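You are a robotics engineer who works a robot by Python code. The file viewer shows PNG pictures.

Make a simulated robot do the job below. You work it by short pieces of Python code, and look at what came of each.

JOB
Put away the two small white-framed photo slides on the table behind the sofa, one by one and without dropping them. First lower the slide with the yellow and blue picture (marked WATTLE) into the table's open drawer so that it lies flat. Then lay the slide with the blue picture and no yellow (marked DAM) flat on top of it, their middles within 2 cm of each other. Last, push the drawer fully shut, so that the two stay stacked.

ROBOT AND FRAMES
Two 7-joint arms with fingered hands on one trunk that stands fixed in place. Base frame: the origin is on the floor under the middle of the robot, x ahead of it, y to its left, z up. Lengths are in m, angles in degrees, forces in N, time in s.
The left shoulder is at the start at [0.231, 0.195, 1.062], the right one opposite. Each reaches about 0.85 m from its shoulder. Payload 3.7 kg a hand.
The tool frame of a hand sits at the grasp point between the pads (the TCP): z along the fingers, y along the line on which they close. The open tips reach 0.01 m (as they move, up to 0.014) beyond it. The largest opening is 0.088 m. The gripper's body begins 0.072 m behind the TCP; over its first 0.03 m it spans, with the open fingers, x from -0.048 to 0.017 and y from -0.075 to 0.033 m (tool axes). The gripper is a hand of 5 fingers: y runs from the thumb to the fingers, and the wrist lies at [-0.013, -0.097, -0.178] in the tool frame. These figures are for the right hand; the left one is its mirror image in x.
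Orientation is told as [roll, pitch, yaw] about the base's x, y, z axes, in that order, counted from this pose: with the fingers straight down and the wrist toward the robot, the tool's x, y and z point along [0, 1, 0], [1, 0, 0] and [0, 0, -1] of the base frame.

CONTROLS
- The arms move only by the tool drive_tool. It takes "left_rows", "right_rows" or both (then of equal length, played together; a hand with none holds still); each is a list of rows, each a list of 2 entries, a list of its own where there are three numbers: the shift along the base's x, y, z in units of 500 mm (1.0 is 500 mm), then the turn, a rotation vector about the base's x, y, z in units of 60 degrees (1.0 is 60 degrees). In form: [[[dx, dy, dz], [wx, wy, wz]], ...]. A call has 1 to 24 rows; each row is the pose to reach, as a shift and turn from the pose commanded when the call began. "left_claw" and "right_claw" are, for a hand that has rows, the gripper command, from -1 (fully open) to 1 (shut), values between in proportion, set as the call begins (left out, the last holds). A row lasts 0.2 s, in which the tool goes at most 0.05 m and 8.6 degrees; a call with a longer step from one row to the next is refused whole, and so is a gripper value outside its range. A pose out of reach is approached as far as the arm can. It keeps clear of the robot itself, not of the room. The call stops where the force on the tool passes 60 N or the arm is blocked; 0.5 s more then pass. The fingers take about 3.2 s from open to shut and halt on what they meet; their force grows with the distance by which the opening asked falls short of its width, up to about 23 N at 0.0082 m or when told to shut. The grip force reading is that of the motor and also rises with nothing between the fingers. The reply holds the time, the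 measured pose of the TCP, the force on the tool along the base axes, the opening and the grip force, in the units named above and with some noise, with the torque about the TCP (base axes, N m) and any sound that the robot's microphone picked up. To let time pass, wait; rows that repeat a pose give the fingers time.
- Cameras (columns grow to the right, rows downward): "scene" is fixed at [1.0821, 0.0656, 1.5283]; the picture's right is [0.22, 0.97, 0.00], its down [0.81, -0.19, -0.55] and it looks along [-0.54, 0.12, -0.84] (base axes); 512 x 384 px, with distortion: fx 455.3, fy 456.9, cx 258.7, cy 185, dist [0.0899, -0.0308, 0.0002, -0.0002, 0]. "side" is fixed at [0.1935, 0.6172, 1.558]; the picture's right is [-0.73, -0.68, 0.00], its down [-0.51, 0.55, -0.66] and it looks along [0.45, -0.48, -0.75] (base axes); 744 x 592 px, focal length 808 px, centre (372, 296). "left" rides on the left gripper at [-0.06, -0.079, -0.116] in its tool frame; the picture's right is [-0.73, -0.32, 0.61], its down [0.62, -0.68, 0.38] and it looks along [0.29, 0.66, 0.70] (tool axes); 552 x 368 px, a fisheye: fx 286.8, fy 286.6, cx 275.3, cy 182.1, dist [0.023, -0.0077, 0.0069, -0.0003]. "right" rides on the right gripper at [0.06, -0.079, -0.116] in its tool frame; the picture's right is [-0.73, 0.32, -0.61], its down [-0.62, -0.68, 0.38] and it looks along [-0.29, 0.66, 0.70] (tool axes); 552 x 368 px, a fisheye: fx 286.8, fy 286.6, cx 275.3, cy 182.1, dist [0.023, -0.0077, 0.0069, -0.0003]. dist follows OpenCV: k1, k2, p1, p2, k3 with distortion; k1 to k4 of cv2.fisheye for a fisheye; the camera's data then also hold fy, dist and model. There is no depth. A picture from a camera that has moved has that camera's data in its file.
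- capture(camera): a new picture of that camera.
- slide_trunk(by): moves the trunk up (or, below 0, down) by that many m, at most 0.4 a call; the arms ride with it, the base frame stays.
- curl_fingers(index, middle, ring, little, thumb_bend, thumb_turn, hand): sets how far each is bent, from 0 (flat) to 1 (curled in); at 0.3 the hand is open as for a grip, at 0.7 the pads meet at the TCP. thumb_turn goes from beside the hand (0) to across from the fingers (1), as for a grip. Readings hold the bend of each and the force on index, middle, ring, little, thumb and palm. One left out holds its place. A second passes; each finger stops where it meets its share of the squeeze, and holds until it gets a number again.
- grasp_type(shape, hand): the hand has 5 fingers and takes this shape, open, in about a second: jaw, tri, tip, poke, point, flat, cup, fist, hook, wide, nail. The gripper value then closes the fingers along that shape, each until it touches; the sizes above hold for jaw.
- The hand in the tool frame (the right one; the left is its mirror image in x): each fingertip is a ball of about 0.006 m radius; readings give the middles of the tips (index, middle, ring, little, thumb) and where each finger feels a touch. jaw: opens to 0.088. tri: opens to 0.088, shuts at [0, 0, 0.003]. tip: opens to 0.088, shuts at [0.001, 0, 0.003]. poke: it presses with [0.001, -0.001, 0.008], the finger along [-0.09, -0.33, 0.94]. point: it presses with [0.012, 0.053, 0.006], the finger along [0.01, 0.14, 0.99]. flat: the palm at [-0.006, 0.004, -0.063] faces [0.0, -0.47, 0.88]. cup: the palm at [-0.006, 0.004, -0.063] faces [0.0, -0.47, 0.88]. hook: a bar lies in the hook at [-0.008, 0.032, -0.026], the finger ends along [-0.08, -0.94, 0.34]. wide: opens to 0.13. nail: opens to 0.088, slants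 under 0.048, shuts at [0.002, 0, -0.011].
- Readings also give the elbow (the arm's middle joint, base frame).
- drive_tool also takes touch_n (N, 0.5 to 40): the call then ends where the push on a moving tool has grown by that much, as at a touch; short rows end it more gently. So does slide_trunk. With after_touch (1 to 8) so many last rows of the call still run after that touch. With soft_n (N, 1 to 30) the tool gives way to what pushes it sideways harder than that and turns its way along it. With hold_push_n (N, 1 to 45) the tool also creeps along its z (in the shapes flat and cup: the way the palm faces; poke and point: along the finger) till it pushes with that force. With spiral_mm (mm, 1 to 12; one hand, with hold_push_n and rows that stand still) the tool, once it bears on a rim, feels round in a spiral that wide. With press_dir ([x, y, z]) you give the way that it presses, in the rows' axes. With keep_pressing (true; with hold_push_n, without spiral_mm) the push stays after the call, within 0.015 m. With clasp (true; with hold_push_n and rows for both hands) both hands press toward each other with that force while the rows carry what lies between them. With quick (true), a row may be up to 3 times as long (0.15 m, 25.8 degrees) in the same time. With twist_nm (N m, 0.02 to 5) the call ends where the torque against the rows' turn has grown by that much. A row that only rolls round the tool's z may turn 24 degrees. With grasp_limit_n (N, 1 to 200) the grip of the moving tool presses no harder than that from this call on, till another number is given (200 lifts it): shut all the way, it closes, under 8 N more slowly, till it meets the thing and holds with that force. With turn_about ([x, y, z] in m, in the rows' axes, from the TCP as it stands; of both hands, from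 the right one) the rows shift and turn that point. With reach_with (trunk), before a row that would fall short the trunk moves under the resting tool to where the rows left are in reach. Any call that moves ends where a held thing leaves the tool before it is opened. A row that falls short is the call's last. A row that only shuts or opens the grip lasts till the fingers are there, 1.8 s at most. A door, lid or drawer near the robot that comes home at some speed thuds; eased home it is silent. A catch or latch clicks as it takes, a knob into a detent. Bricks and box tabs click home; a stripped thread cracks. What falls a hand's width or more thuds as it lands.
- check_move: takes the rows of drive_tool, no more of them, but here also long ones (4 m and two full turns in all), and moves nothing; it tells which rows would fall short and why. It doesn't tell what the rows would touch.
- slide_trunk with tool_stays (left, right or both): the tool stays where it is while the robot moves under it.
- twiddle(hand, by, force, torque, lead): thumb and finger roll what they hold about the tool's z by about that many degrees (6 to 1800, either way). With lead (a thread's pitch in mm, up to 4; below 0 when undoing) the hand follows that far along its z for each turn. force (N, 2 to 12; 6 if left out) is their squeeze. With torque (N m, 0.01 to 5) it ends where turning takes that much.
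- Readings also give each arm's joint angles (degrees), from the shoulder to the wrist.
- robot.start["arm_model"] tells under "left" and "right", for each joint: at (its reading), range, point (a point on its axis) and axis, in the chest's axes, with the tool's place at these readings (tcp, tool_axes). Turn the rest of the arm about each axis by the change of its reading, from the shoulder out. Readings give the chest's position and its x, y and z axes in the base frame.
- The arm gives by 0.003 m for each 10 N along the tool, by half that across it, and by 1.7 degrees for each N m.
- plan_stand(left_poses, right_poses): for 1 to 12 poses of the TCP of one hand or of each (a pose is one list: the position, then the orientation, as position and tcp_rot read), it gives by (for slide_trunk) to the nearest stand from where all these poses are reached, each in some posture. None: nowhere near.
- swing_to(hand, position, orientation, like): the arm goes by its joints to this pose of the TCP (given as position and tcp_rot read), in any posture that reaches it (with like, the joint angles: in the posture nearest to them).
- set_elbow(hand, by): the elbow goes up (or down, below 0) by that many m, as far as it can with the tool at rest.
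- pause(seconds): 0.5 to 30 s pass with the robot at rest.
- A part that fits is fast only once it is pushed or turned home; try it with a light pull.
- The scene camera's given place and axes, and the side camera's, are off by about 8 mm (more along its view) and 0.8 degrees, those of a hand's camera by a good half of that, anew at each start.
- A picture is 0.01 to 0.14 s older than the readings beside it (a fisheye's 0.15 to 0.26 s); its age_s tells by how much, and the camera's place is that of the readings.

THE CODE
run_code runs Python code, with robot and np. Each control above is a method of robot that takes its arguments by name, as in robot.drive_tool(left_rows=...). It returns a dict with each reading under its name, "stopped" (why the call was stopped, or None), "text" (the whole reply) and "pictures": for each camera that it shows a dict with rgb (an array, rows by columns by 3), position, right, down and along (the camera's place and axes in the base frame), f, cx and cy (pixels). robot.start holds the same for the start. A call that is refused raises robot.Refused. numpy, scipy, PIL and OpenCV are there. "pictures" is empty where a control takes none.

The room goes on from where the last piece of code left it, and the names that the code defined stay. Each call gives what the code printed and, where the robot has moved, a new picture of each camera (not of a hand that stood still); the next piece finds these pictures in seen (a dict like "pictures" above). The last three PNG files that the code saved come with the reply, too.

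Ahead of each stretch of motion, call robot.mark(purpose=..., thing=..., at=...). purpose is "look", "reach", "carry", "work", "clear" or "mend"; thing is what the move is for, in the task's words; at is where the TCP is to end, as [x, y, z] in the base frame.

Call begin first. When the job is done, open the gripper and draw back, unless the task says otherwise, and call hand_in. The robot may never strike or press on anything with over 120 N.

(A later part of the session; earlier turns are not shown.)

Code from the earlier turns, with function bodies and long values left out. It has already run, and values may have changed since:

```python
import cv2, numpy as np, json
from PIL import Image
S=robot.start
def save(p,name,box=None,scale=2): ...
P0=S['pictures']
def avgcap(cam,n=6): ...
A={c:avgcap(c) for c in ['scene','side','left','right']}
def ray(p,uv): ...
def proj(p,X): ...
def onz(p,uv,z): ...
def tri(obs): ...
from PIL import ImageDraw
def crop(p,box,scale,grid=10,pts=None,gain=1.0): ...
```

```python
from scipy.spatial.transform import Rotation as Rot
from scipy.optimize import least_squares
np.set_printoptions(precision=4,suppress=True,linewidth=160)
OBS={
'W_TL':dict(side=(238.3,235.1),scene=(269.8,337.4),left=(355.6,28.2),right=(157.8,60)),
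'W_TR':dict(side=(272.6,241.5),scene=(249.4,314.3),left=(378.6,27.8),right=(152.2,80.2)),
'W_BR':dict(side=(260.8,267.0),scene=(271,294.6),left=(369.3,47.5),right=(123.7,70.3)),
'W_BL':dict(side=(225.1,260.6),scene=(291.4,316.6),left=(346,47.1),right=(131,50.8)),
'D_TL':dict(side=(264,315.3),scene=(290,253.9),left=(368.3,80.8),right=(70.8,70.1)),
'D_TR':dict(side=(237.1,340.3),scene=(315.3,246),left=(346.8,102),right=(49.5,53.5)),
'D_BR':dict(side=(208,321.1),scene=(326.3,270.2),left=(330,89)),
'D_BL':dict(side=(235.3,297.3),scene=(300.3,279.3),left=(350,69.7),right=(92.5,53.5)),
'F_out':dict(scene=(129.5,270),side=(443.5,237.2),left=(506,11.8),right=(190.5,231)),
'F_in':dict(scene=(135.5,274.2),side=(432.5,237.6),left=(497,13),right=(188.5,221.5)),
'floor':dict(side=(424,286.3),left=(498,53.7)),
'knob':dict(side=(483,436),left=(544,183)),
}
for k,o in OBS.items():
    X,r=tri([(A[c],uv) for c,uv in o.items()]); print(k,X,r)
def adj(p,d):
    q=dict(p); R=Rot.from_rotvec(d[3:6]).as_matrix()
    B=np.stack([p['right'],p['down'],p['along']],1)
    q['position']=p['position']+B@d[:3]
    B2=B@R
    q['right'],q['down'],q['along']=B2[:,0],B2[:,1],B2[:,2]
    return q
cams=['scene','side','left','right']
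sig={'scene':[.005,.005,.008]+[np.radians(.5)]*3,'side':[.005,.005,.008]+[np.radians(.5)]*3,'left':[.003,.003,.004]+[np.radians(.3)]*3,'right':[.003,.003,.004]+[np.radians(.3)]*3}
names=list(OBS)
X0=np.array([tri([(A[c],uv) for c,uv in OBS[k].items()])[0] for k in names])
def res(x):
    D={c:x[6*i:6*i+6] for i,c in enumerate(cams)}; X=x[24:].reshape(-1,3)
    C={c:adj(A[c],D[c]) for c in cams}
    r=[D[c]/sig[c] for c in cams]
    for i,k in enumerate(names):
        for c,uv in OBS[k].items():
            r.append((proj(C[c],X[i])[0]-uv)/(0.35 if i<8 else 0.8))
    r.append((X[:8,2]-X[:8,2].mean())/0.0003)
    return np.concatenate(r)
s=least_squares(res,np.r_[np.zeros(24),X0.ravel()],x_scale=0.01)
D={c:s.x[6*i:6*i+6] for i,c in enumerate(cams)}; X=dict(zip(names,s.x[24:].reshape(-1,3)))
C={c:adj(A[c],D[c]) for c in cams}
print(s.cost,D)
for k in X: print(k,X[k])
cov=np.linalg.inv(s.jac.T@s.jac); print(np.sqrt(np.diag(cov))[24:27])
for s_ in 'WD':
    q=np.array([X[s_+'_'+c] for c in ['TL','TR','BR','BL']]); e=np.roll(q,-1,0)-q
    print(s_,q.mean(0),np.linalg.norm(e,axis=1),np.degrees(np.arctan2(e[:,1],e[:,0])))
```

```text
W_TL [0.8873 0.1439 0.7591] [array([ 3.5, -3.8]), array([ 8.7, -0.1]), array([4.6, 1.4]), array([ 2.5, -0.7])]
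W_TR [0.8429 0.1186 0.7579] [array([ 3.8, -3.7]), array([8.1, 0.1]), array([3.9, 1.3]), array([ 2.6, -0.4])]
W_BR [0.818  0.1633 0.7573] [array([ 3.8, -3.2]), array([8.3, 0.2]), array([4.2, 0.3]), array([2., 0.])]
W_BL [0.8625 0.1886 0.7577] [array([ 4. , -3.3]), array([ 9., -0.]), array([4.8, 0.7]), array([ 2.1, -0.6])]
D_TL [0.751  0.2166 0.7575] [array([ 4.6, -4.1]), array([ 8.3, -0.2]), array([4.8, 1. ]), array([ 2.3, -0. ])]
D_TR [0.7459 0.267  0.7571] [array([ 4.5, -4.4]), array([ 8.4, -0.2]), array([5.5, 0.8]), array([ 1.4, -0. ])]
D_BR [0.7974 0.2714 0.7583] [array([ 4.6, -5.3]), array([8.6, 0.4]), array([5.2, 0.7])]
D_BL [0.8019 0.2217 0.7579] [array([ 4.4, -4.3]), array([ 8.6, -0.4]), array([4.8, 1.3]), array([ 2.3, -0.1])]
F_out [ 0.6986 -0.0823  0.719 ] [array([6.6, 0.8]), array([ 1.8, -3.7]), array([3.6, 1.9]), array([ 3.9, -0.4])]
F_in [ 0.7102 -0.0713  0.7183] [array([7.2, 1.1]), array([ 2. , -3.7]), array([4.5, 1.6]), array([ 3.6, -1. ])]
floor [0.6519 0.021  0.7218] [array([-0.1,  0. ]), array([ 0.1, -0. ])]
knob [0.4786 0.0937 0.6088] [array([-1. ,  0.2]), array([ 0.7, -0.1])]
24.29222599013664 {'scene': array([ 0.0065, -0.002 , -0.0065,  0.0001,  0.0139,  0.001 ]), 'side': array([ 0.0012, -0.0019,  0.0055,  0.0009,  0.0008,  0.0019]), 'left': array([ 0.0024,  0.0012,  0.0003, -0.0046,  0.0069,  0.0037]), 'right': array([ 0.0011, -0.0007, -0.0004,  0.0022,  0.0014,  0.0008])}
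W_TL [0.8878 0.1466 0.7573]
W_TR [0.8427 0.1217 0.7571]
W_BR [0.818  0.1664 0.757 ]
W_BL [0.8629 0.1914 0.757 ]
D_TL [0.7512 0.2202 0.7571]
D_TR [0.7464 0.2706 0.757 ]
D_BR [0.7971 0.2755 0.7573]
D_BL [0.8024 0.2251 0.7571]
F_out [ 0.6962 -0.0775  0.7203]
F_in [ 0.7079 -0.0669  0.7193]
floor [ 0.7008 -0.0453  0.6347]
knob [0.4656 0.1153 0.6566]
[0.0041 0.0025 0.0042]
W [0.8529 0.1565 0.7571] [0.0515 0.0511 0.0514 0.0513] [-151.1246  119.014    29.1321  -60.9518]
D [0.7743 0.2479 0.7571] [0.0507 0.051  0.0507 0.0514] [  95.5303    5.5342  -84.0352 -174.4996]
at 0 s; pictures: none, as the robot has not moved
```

```python
zt=0.756
def sc(x,y): return (120+x/4.5-.5,60+y/4.5-.5)
e=[onz(C['scene'],sc(*q),zt) for q in [(1190,82),(1027,330),(640,920),(437,1235)]]+[onz(C['side'],q,zt) for q in [(294,215),(291,340),(303,5)]]
e=np.array(e);print(e)
c=e.mean(0);u=np.linalg.svd(e-c)[2][0]; 
if u[1]<0:u=-u
print('edge dir',u,np.degrees(np.arctan2(u[1],u[0])))
n=np.array([u[1],-u[0],0]);print('into table',n)
E0=c.copy()
def tf(P): P=np.array(P); return np.array([(P-E0)@n,(P-E0)@u,P[2]])
print([tf(q) for q in e])
for k in X: print(k,tf(X[k]))
print('front left top outer',tf(onz(C['scene'],sc(763,68),0.72)),'inner',tf(onz(C['scene'],sc(787,77),0.72)))
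print('floor left',tf(onz(C['scene'],sc(778,214),0.635)))
for z in [0.62,0.63,0.64,0.65,0.66]: print(z,tf(onz(C['scene'],sc(778,214),z)),tf(onz(C['side'],(424,286.3),z)),tf(onz(C['left'],(498,53.7),z)),tf(onz(C['right'],(157.5,220),z)),tf(onz(C['right'],(141.5,107),z)))
for z in [0.70,0.71,0.72]: print(z,tf(onz(C['scene'],sc(100,968),z)),tf(onz(C['side'],(431,248.5),z)),tf(onz(C['left'],(497.5,21.5),z)),tf(onz(C['right'],(179,221.5),z)))
g,r=tri([(C['scene'],sc(1118,538)),(C['side'],(150+140/3.5,200+645/3.5))]);print('glass rim',g,tf(g),r)
print('glass base',onz(C['scene'],sc(1085,645),zt))
g,r=tri([(C['scene'],(357,266)),(C['side'],(171.5,340))]);print('kbd',g,tf(g),r)
g,r=tri([(C['scene'],(318.5,338.5)),(C['side'],(184,253))]);print('kbd',g,tf(g),r)
g,r=tri([(C['scene'],(433,270)),(C['side'],(62,273))]);print('mon',g,tf(g),r)
g,r=tri([(C['scene'],(398,355)),(C['side'],(85,192))]);print('mon',g,tf(g),r)
save(A['left'],'a.png',None,2.5); save(A['side'],'b.png',None,2)
```

```text
[[ 0.3574  0.5639  0.756 ]
 [ 0.4992  0.4229  0.756 ]
 [ 0.758   0.1644  0.756 ]
 [ 0.8616  0.0616  0.756 ]
 [ 0.8613  0.0639  0.756 ]
 [ 0.6977  0.2238  0.756 ]
 [ 1.2763 -0.3526  0.756 ]]
edge dir [-0.7082  0.706   0.    ] 135.08932078531956
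into table [0.706  0.7082 0.    ]
[array([-0.0001,  0.5666,  0.756 ]), array([0.0001, 0.3666, 0.756 ]), array([-0.0003,  0.0008,  0.756 ]), array([ 0.0001, -0.1451,  0.756 ]), array([ 0.0015, -0.1433,  0.756 ]), array([-0.0008,  0.0855,  0.756 ]), array([-0.0004, -0.7312,  0.756 ])]
W_TL [ 0.0788 -0.1037  0.7573]
W_TR [ 0.0294 -0.0893  0.7571]
W_BR [ 0.0435 -0.0403  0.757 ]
W_BL [ 0.093  -0.0544  0.757 ]
D_TL [0.0345 0.045  0.7571]
D_TR [0.0668 0.0841 0.757 ]
D_BR [0.1061 0.0516 0.7573]
D_BL [0.0741 0.0123 0.7571]
F_out [-0.2152 -0.1262  0.7203]
F_in [-0.1994 -0.127   0.7193]
floor [-0.1891 -0.1066  0.6347]
knob [-0.2414  0.1733  0.6566]
front left top outer [-0.2161  0.4912  0.72  ] inner [-0.2012  0.4922  0.72  ]
floor left [-0.1886  0.4724  0.635 ]
0.62 [-0.1945  0.4852  0.62  ] [-0.191  -0.1199  0.62  ] [-0.19   -0.1212  0.62  ] [-0.1679 -0.1126  0.62  ] [ 0.0756 -0.1131  0.62  ]
0.63 [-0.1906  0.4766  0.63  ] [-0.1898 -0.111   0.63  ] [-0.1892 -0.1111  0.63  ] [-0.1704 -0.1092  0.63  ] [ 0.0681 -0.1097  0.63  ]
0.64 [-0.1867  0.4681  0.64  ] [-0.1886 -0.102   0.64  ] [-0.1883 -0.101   0.64  ] [-0.1729 -0.1059  0.64  ] [ 0.0606 -0.1064  0.64  ]
0.65 [-0.1827  0.4595  0.65  ] [-0.1874 -0.0931  0.65  ] [-0.1874 -0.0909  0.65  ] [-0.1754 -0.1025  0.65  ] [ 0.0531 -0.103   0.65  ]
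0.66 [-0.1788  0.451   0.66  ] [-0.1862 -0.0842  0.66  ] [-0.1866 -0.0808  0.66  ] [-0.178  -0.0991  0.66  ] [ 0.0455 -0.0996  0.66  ]
0.7 [-0.1977 -0.1171  0.7   ] [-0.1978 -0.1232  0.7   ] [-0.1964 -0.1268  0.7   ] [-0.1942 -0.1199  0.7   ]
0.71 [-0.1933 -0.1192  0.71  ] [-0.1964 -0.1134  0.71  ] [-0.1952 -0.1145  0.71  ] [-0.1966 -0.1157  0.71  ]
0.72 [-0.189  -0.1214  0.72  ] [-0.195  -0.1036  0.72  ] [-0.194  -0.1022  0.72  ] [-0.199  -0.1115  0.72  ]
glass rim [0.6774 0.3818 0.8446] [0.0969 0.2114 0.8446] [array([-0.2, -0.1]), array([-0.4,  0. ])]
glass base [0.6757 0.3873 0.756 ]
kbd [0.8029 0.3296 0.7631] [0.1484 0.0857 0.7631] [array([-0.7, -0.2]), array([-1.1,  0.1])]
kbd [0.9095 0.2237 0.7641] [ 0.1487 -0.0646  0.7641] [array([ 0., -0.]), array([ 0., -0.])]
mon [0.8783 0.3977 0.8843] [0.25   0.0804 0.8843] [array([-1. , -0.2]), array([-1.4, -0. ])]
mon [0.9802 0.2991 0.8806] [ 0.252  -0.0614  0.8806] [array([-0.5, -0.2]), array([-0.6, -0. ])]
at 0 s; pictures: a.png, b.png
```

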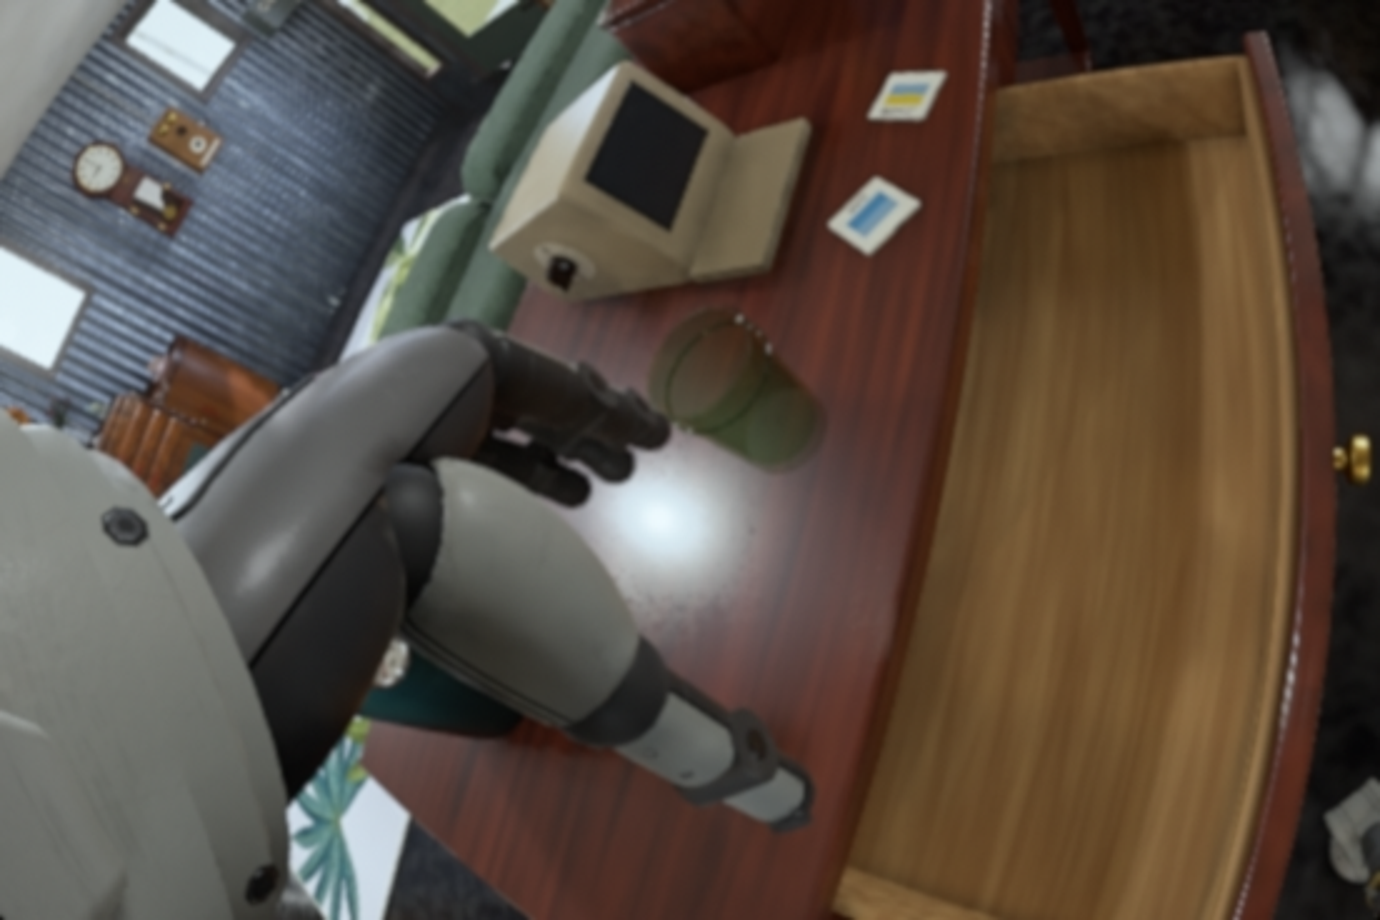

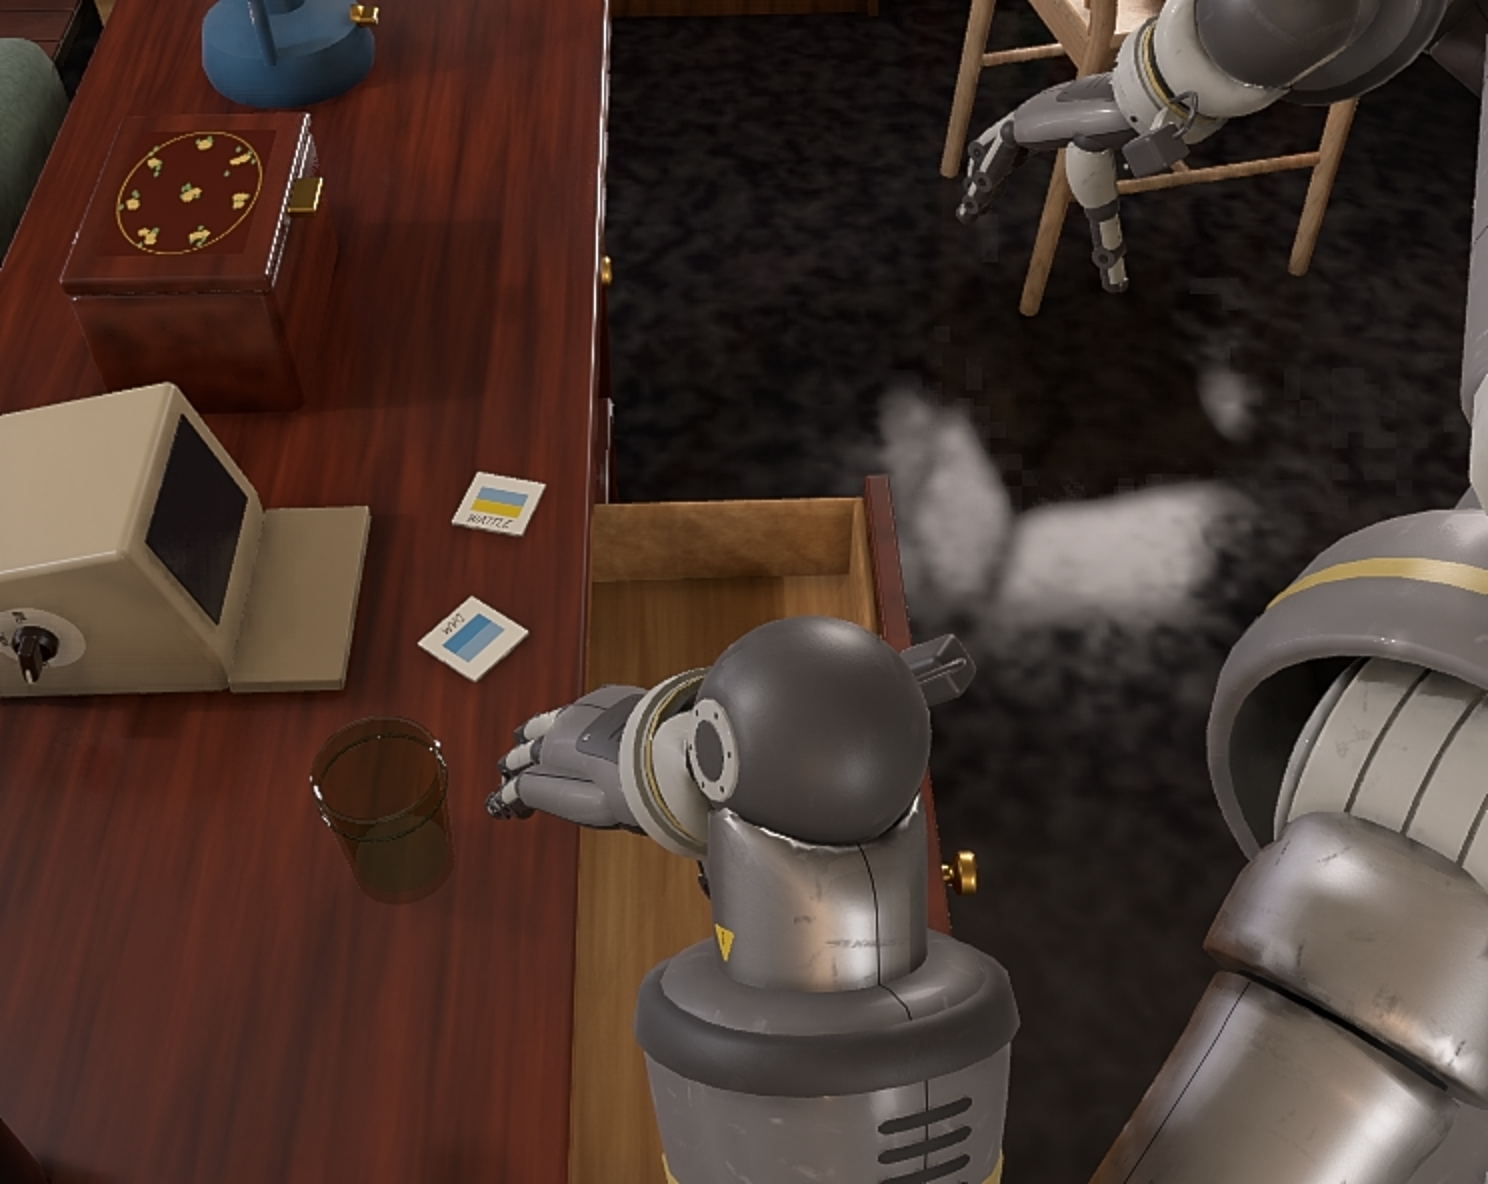

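```python
def bf(a,b,z): 
    P=E0+a*n+b*u; P[2]=z; return P
R0=np.array([[0,1,0],[1,0,0],[0,0,-1.]]).T
def Rrpy(rpy): return Rot.from_euler('xyz',rpy,degrees=True)
def row(p0,r0,p,r): return [list(map(float,(np.array(p)-p0)/0.5)),list(map(float,np.degrees((Rrpy(r)*Rrpy(r0).inv()).as_rotvec())/60))]
Wc=np.array([0.8529,0.1565,0.757]);Dc=np.array([0.7743,0.2479,0.757])
for hand in ['right','left']:
    p0=np.array(S[hand+'_position']);r0=S[hand+'_tcp_rot']
    pl=bf(-0.09,0.06,0.64)
    seq=[(Wc+[0,0,.06],[0,0,29]),(Wc,[0,0,29]),(Wc+[0,0,.05],[0,0,29]),(pl+[0,0,.16],[0,0,40]),(pl,[0,0,40]),(pl+[0,0,.16],[0,0,30]),(Dc+[0,0,.05],[0,0,5.5]),(Dc,[0,0,5.5])]
    r=robot.check_move(**{hand+'_rows':[row(p0,r0,p,q) for p,q in seq]})
    print(hand,r['text'])
    print(robot.plan_stand(**{hand+'_poses':[list(map(float,p))+list(q) for p,q in seq]})['text'])
print(pl)
```

```text
right right hand would fall short: row 8 (row 8: joint 2 at its end (1 is at the shoulder); short by 0.025 m and 0.0 degrees; the last pose is in reach with the trunk moved by -0.05 m; with reach_with the robot looks for a place from which the rows are in reach)
right fingertips at the last pose, as now bent (base frame): [[0.822, 0.257, 0.754], [0.824, 0.243, 0.753], [0.826, 0.23, 0.756], [0.825, 0.216, 0.772], [0.724, 0.243, 0.755]]
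by: None
left every row is in reach
left fingertips at the last pose, as now bent (base frame): [[0.825, 0.249, 0.755], [0.824, 0.263, 0.754], [0.823, 0.277, 0.757], [0.82, 0.289, 0.773], [0.726, 0.244, 0.756]]
by: 0.0
[0.6527 0.1426 0.64  ]
at 0 s; pictures: scene, side
```

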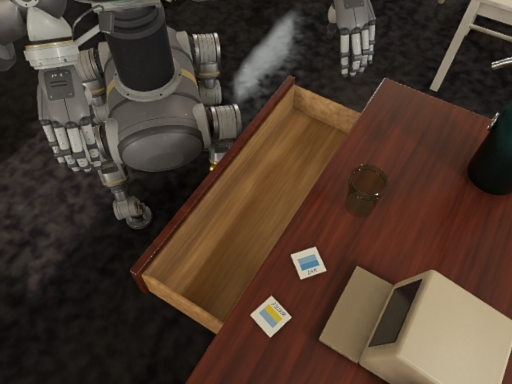

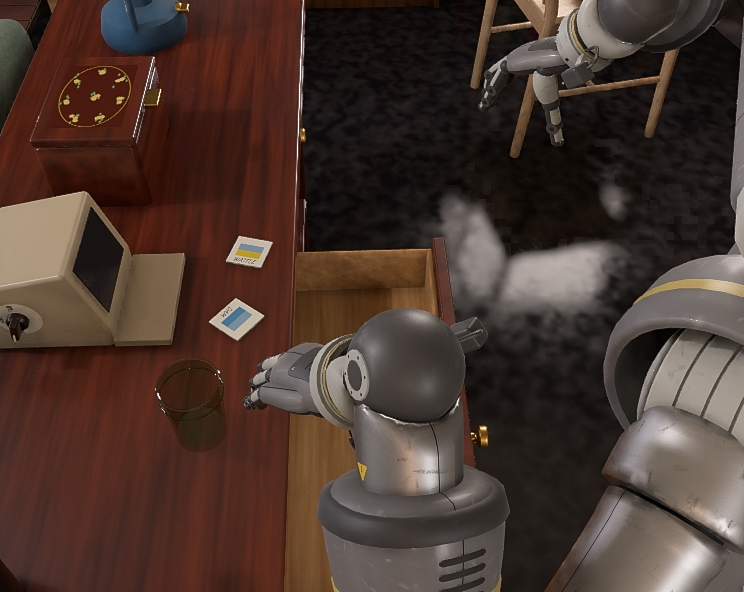

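```python
LOG=[]
last=S
def show(r,keys=('time','stopped','left_position','left_tcp_rot','left_wrist_force','left_ft_torque','left_gripper_width','left_grip_force','left_bend','left_finger forces','left_fingertips','left_joint angles','left_elbow','chest position')):
    global last
    last=r; LOG.append(r)
    print('\n'.join(l for l in r['text'].split('\n') if not l.startswith('right_') and not l.startswith('chest axes')))
def bez(P,s):
    P=[np.array(q,float) for q in P]
    while len(P)>1: P=[(1-s)*a+s*b for a,b in zip(P[:-1],P[1:])]
    return P[0]
def curve(P,r0,r1,N,rot_span=(0,1)):
    ss=np.linspace(0,1,400); Q=np.array([bez(P,s) for s in ss])
    L=np.r_[0,np.cumsum(np.linalg.norm(np.diff(Q,axis=0),axis=1))]
    rv=np.degrees((Rrpy(r1)*Rrpy(r0).inv()).as_rotvec())
    rows=[];pts=[]
    for i in range(1,N+1):
        t=i/N; f=0.5-0.5*np.cos(np.pi*t)
        q=bez(P,np.interp(f*L[-1],L,ss)); pts.append(q)
        g=np.clip((f-rot_span[0])/(rot_span[1]-rot_span[0]),0,1)
        rows.append([list(map(float,(q-np.array(P[0]))/0.5)),list(map(float,rv*g/60))])
    return rows,np.array(pts)
def claw(w): return float(1-2*w/0.088)
cmdp=np.array(S['left_position']); cmdr=[0,0,0]
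T=np.array([0.853,0.1565,0.80]); Tr=[0,0,29]
robot.mark(purpose='reach',thing='slide with the yellow and blue picture (WATTLE)',at=[0.853,0.1565,0.763])
show(robot.grasp_type(shape='nail',hand='left'))
rows,pts=curve([cmdp,[0.66,0.24,0.95],T+[-0.02,0.005,0.09],T],cmdr,Tr,18)
r=robot.drive_tool(left_rows=rows,left_claw=claw(0.060)); show(r)
cmdp=T.copy();cmdr=Tr
```

```text
time: 0.9
left_position: [0.4795, 0.3688, 0.9778]
left_tcp_rot: [0.0, -0.1, 0.0]
left_wrist_force: [-0.2, -0.1, -0.2]
left_ft_torque: [-0.02, 0.02, 0.02]
left_gripper_width: 0.0871
left_grip_force: 0.0
left_shape: nail
left_bend: [0.3, 0.9, 0.92, 0.92, 0.33, 0.97]
left_finger forces: [0.1, 0.0, 0.0, 0.0, 0.0, 0.0]
left_fingertips: [[-0.0007, 0.049, 0.0018], [0.0066, -0.0034, -0.0351], [0.0209, -0.0061, -0.0422], [0.0316, -0.0072, -0.0477], [-0.0006, -0.0502, 0.001]]
left_joint angles: [24.9, 61.3, 57.7, 143.4, 82.0, -106.4, 28.8]
left_elbow: [0.217, 0.5004, 0.9248]
trunk travel left (down, up): [-0.091, 0.325]
chest position: [0.2157, 0.0005, 1.0753]
time: 4.5
left_position: [0.8343, 0.1678, 0.8368]
left_tcp_rot: [0.1, 0.1, 26.5]
left_wrist_force: [0.3, -0.4, -0.6]
left_ft_torque: [0.02, 0.02, 0.02]
left_gripper_width: 0.0604
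left_grip_force: 0.0
left_shape: nail
left_bend: [0.45, 0.93, 0.95, 0.96, 0.38, 1.0]
left_finger forces: [0.0, 0.0, 0.1, 0.1, 0.0, 0.1]
left_fingertips: [[-0.0003, 0.0366, -0.0034], [0.0067, -0.003, -0.0391], [0.0208, -0.006, -0.0467], [0.0306, -0.0063, -0.0521], [0.0004, -0.0362, -0.0044]]
left_joint angles: [-56.0, 146.6, 88.5, 83.9, 50.2, -79.0, 82.2]
left_elbow: [0.5227, 0.3552, 1.0403]
left hand out of reach, approached as far as the arm can: row 15 (row 15: joint 2 at its end (1 is at the shoulder); short by 0.013 m and 0.0 degrees)
left joints allow a turn about the tool's z of: [100.0, 0.0]
trunk travel left (down, up): [-0.091, 0.325]
chest position: [0.216, 0.0005, 1.0749]
at 5 s; pictures: scene, left, side
```

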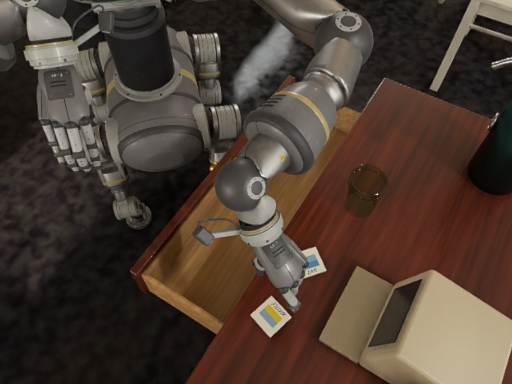

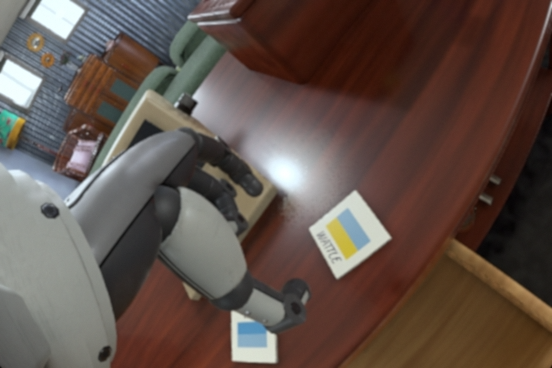

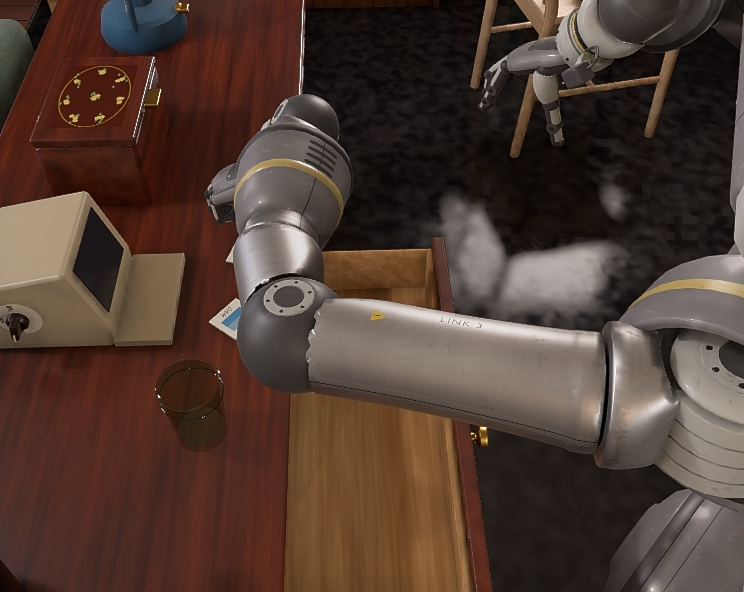

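```python
B={c:avgcap(c,5) for c in ['left','scene','right']}
rB=last
p0=np.array(last['left_position']);r0=last['left_tcp_rot']
def chk(rows):
    t=robot.check_move(left_rows=rows)['text']; print(t.split('\n')[0])
for tgt in [[0.853,0.1565,0.80],[0.853,0.1565,0.77]]:
    rows,_=curve([p0,tgt],r0,[0,0,29],8); chk(rows)
    chk([row(p0,r0,tgt,[0,0,29])])
AM=S['arm_model']['left']
def fk(q,rd=None):
    rd=rd or last
    pts=[np.array(a,float) for a in AM['point']]; axs=[np.array(a,float)/np.linalg.norm(a) for a in AM['axis']]
    R=np.eye(3);t=np.zeros(3);out=[]
    for i in range(7):
        out.append(R@pts[i]+t)
        Ri=Rot.from_rotvec(axs[i]*np.radians(q[i]-AM['at'][i])).as_matrix()
        t=R@(pts[i]-Ri@pts[i])+t; R=R@Ri
    Cx=np.array(rd['chest axes']).T; cp=np.array(rd['chest position'])
    return Cx@(R@np.array(AM['tcp'])+t)+cp, Cx@R@np.array(AM['tool_axes']).T, np.array([Cx@o+cp for o in out])
print(fk(last['left_joint angles']))
def Rtool(rpy): return Rrpy(rpy).as_matrix()@R0
def ik(p,rpy,q0,ez,rd=None):
    Rt=Rtool(rpy)
    def f(q):
        a,R,o=fk(q,rd)
        return np.r_[(a-p)*1000,np.degrees(Rot.from_matrix(R@Rt.T).as_rotvec())*3,(o[3][2]-ez)*300]
    s=least_squares(f,q0); return s.x,s.cost,fk(s.x,rd)[2]
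pl=bf(-0.085,0.10,0.645)
for nm,p,y in [('W',[0.853,0.1565,0.76],29),('D',[0.774,0.248,0.76],5.5),('place',pl,29),('over',pl+[0,0,.16],29)]:
    for ez in [1.15,1.1,1.05,1.0,0.95,0.9,0.85]:
        q,c_,o=ik(np.array(p),[0,0,y],last['left_joint angles'],ez); print(nm,ez,np.round(q),round(c_,2),o[3])
```

```text
left hand would fall short: row 2, 3, 4, 5, 6, 7, 8 (row 2: joint 2 at its end (1 is at the shoulder); short by 0.005 m and 0.0 degrees; another posture of the arm reaches the last pose; with reach_with the robot looks for a place from which the rows are in reach)
left hand would fall short: row 1 (row 1: joint 2 at its end (1 is at the shoulder); short by 0.041 m and 2.0 degrees; another posture of the arm reaches the last pose; with reach_with the robot looks for a place from which the rows are in reach)
left hand would fall short: row 2, 3, 4, 5, 6, 7, 8 (row 2: joint 2 at its end (1 is at the shoulder); short by 0.008 m and 0.0 degrees; another posture of the arm reaches the last pose; with reach_with the robot looks for a place from which the rows are in reach)
left hand would fall short: row 1 (row 1: joint 2 at its end (1 is at the shoulder); short by 0.068 m and 2.0 degrees; another posture of the arm reaches the last pose; with reach_with the robot looks for a place from which the rows are in reach)
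(array([0.8345, 0.1679, 0.8377]), array([[-0.4466,  0.8947, -0.0015],
       [ 0.8947,  0.4466,  0.0003],
       [ 0.0009, -0.0012, -1.    ]]), array([[0.2317, 0.1255, 1.0625],
       [0.2317, 0.1955, 1.0625],
       [0.3148, 0.2505, 1.0564],
       [0.5251, 0.3536, 1.0398],
       [0.6104, 0.2969, 1.031 ],
       [0.7425, 0.1358, 1.0156],
       [0.772 , 0.1506, 0.9717]]))
W 1.15 [-32. 177.  18.  73.  91. -34. 105.] 0.0 [0.5541 0.2036 1.15  ]
W 1.1 [-41. 162.  46.  73.  69. -53. 100.] 0.0 [0.553  0.2792 1.1   ]
W 1.05 [-52. 155.  67.  73.  57. -64.  93.] 0.0 [0.5455 0.3095 1.05  ]
W 1.0 [-63. 153.  87.  73.  45. -73.  85.] 0.0 [0.5353 0.3203 1.    ]
W 0.95 [-74. 154. 107.  73.  33. -80.  77.] 0.0 [0.5228 0.3149 0.95  ]
W 0.9 [-85. 159. 127.  73.  19. -85.  66.] 0.0 [0.5076 0.2909 0.9   ]
W 0.85 [-96. 172. 153.  73.  -3. -88.  48.] 0.0 [0.4872 0.2298 0.85  ]
D 1.15 [-28. 143.  30.  98.  50. -32.  96.] 0.0 [0.4946 0.3822 1.15  ]
D 1.1 [-38. 134.  49.  98.  51. -42.  82.] 0.0 [0.4757 0.4206 1.1   ]
D 1.05 [-52. 128.  69.  98.  49. -51.  72.] 0.0 [0.4593 0.4398 1.05  ]
D 1.0 [-68. 126.  91.  98.  45. -59.  63.] 0.0 [0.4446 0.4453 1.    ]
D 0.95 [-84. 129. 113.  98.  41. -66.  55.] 0.0 [0.4314 0.4386 0.95  ]
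D 0.9 [-97. 134. 133.  98.  35. -73.  45.] 0.0 [0.4199 0.4187 0.9   ]
D 0.85 [-107.  144.  151.   98.   28.  -80.   34.] 0.0 [0.4106 0.3812 0.85  ]
place 1.15 [-34. 190.   3. 116.  34. -43. 188.] 14.46 [0.5528 0.136  1.1331]
place 1.1 [-40. 165.  22. 116.  36. -60. 159.] 0.0 [0.5545 0.2729 1.1   ]
place 1.05 [-50. 150.  38. 116.  33. -71. 142.] 0.0 [0.5292 0.3471 1.05  ]
place 1.0 [-61. 141.  55. 116.  28. -78. 129.] 0.0 [0.4976 0.388  1.    ]
place 0.95 [-76. 135.  73. 116.  23. -84. 118.] 0.0 [0.4623 0.4095 0.95  ]
place 0.9 [-92. 134.  93. 116.  17. -88. 106.] 0.0 [0.4241 0.415  0.9   ]
place 0.85 [-109.  137.  113.  116.   10.  -91.   93.] 0.0 [0.3829 0.4044 0.85  ]
over 1.15 [-28. 140.  46. 131.  51. -77. 128.] 0.0 [0.4867 0.3929 1.15  ]
over 1.1 [-40. 134.  60. 131.  48. -86. 121.] 0.0 [0.4783 0.4178 1.1   ]
over 1.05 [-53. 130.  75. 131.  45. -93. 114.] 0.0 [0.4678 0.4316 1.05  ]
over 1.0 [ -68.  129.   91.  131.   40. -100.  106.] 0.0 [0.4555 0.4356 1.    ]
over 0.95 [ -82.  130.  108.  131.   34. -106.   98.] 0.0 [0.4414 0.43   0.95  ]
over 0.9 [ -95.  135.  123.  131.   27. -111.   89.] 0.0 [0.4254 0.4139 0.9   ]
over 0.85 [-107.  142.  137.  131.   18. -116.   77.] 0.0 [0.4068 0.3847 0.85  ]
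at 5 s; pictures: scene, side
```

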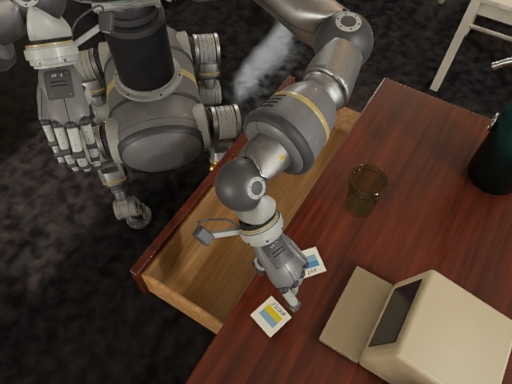

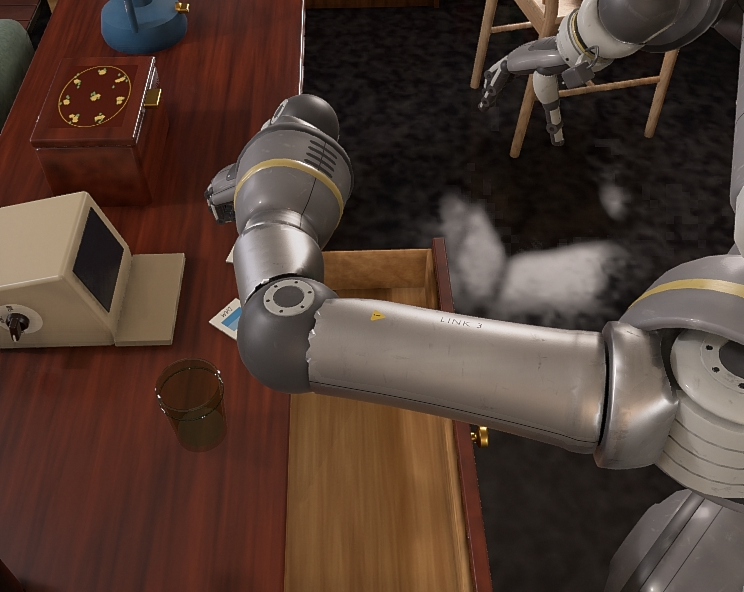

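```python
def chest(by):
    th0=np.arctan2(0.6184,0.7858);L=0.2157/np.sin(th0);hz=1.0753-L*np.cos(th0)
    th=np.arccos(min(1,(L*np.cos(th0)+by)/L))
    return {'chest position':[L*np.sin(th),0.0005,1.0753+by],'chest axes':[[np.cos(th),0,-np.sin(th)],[0,1,0],[np.sin(th),0,np.cos(th)]]}
RG=np.array(AM['range'])
def best(p,rpy,rd,q0=None):
    out=[]
    for ez in np.arange(0.84,1.2,0.02):
        q,c_,o=ik(np.array(p),rpy,q0 if q0 is not None else [-50,135,80,100,45,-70,90],ez,rd)
        if c_<0.5: out.append((min((q-RG[:,0]).min(),(RG[:,1]-q).min()),np.round(q),o[3]))
    return max(out,key=lambda a:a[0]) if out else None
for by in [0,-0.04,-0.06,-0.08]:
    rd=chest(by);print(by,rd['chest position'])
    for nm,p,y in [('W',[0.853,0.1565,0.765],29),('W',[0.853,0.1565,0.765],-61),('D',[0.774,0.248,0.765],5.5),('place',pl,29),('over',pl+[0,0,.16],29),('place',pl,-45),('over',pl+[0,0,.16],-45)]:
        print('  ',nm,y,best(p,[0,0,y],rd))
crop(B['left'],(200,150,420,368),5,20,pts=proj(adj(B['left'],D['left']),[X[k] for k in names[:8]])).save('a.png')
crop(B['scene'],(235,230,335,345),9).save('b.png')
save(B['right'],'c.png',None,2)
```

```text
0 [np.float64(0.21570000000000006), 0.0005, 1.0753]
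   W 29 (np.float64(-5.790176793967248), array([-63., 153.,  88.,  73.,  45., -74.,  85.]), array([0.5346, 0.321 , 1.    ]))
   W -61 (np.float64(-2.766501494691454), array([-64., 150.,  91.,  53., 112., -53., -50.]), array([0.5274, 0.3371, 1.    ]))
   D 5.5 (np.float64(16.517087506250235), array([-49., 129.,  66.,  98.,  50., -50.,  73.]), array([0.4608, 0.4384, 1.06  ]))
   place 29 (np.float64(4.514385814583271), array([-61., 141.,  55., 115.,  28., -78., 129.]), array([0.4972, 0.3879, 1.    ]))
   over 29 (np.float64(13.062678318352198), array([-40., 134.,  60., 131.,  48., -86., 121.]), array([0.4781, 0.4178, 1.1   ]))
   place -45 (np.float64(13.879307015971264), array([-52., 129.,  44., 110.,  22., -18.,  64.]), array([0.4572, 0.4407, 1.04  ]))
   over -45 (np.float64(19.2987871223786), array([-27., 119.,  44., 125.,  68., -29.,  29.]), array([0.4053, 0.475 , 1.12  ]))
-0.04 [np.float64(0.2585607561952185), 0.0005, 1.0352999999999999]
   W 29 (np.float64(0.414793780427658), array([-50., 147.,  88.,  88.,  46., -81.,  89.]), array([0.5635, 0.3537, 0.98  ]))
   W -61 (np.float64(6.841033359976933), array([-51., 140.,  91.,  72., 107., -52., -37.]), array([0.5437, 0.3856, 0.98  ]))
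   D 5.5 (np.float64(25.955038174516233), array([-40., 121.,  73., 110.,  50., -59.,  71.]), array([0.4684, 0.4658, 1.02  ]))
   place 29 (np.float64(12.380634477980124), array([-53., 135.,  60., 128.,  28., -88., 128.]), array([0.5173, 0.4142, 0.96  ]))
   over 29 (np.float64(3.503786618894651), array([ -7., 141.,  42., 140.,  58., -77., 133.]), array([0.5058, 0.3891, 1.16  ]))
   place -45 (np.float64(21.393829119116518), array([-43., 119.,  50., 123.,  32., -26.,  50.]), array([0.4521, 0.4761, 1.    ]))
   over -45 (np.float64(9.553333417927291), array([ -4., 115.,  38., 134.,  71., -33.,  30.]), array([0.4099, 0.4892, 1.1   ]))
-0.06 [np.float64(0.27534932715800275), 0.0005, 1.0152999999999999]
   W 29 (np.float64(2.4500226180412596), array([-46., 145.,  92.,  93.,  46., -86.,  89.]), array([0.5734, 0.3641, 0.96  ]))
   W -61 (np.float64(9.826947721758899), array([-42., 137.,  86.,  78., 108., -51., -34.]), array([0.5513, 0.3997, 0.98  ]))
   D 5.5 (np.float64(28.697856101855464), array([-36., 118.,  77., 115.,  51., -63.,  70.]), array([0.4713, 0.4746, 1.    ]))
   place 29 (np.float64(10.984110773546718), array([-43., 135.,  56., 133.,  30., -89., 131.]), array([0.5365, 0.4149, 0.96  ]))
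   over 29 (np.float64(0.09598600001811519), array([  7., 145.,  37., 144.,  62., -73., 136.]), array([0.5051, 0.3736, 1.18  ]))
   place -45 (np.float64(16.242953345183693), array([-38., 115.,  53., 128.,  36., -30.,  45.]), array([0.4475, 0.4882, 0.98  ]))
   over -45 (np.float64(6.086298742062894), array([ 11., 115.,  31., 138.,  74., -33.,  30.]), array([0.4104, 0.4896, 1.1   ]))
-0.08 [np.float64(0.28979447767079075), 0.0005, 0.9953]
   W 29 (np.float64(4.031701263823038), array([-37., 143.,  89.,  97.,  50., -87.,  91.]), array([0.584, 0.372, 0.96 ]))
   W -61 (np.float64(12.251126429121598), array([-38., 135.,  90.,  83., 105., -54., -29.]), array([0.5558, 0.4107, 0.96  ]))
   D 5.5 (np.float64(25.910543059282247), array([-10., 121.,  54., 118.,  56., -57.,  77.]), array([0.4815, 0.4699, 1.04  ]))
   place 29 (np.float64(6.468492737992619), array([-29., 138.,  48., 138.,  34., -88., 138.]), array([0.563 , 0.4027, 0.98  ]))
   over 29 (np.float64(-2.521446040972478), array([ 16., 145.,  37., 147.,  67., -72., 135.]), array([0.5   , 0.3729, 1.18  ]))
   place -45 (np.float64(11.713886588793912), array([-26., 114.,  46., 132.,  36., -31.,  48.]), array([0.455 , 0.4919, 0.98  ]))
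   over -45 (np.float64(3.4051887003898855), array([ 24., 116.,  25., 141.,  79., -32.,  30.]), array([0.4078, 0.4879, 1.1   ]))
at 5 s; pictures: a.png, b.png, c.png
```

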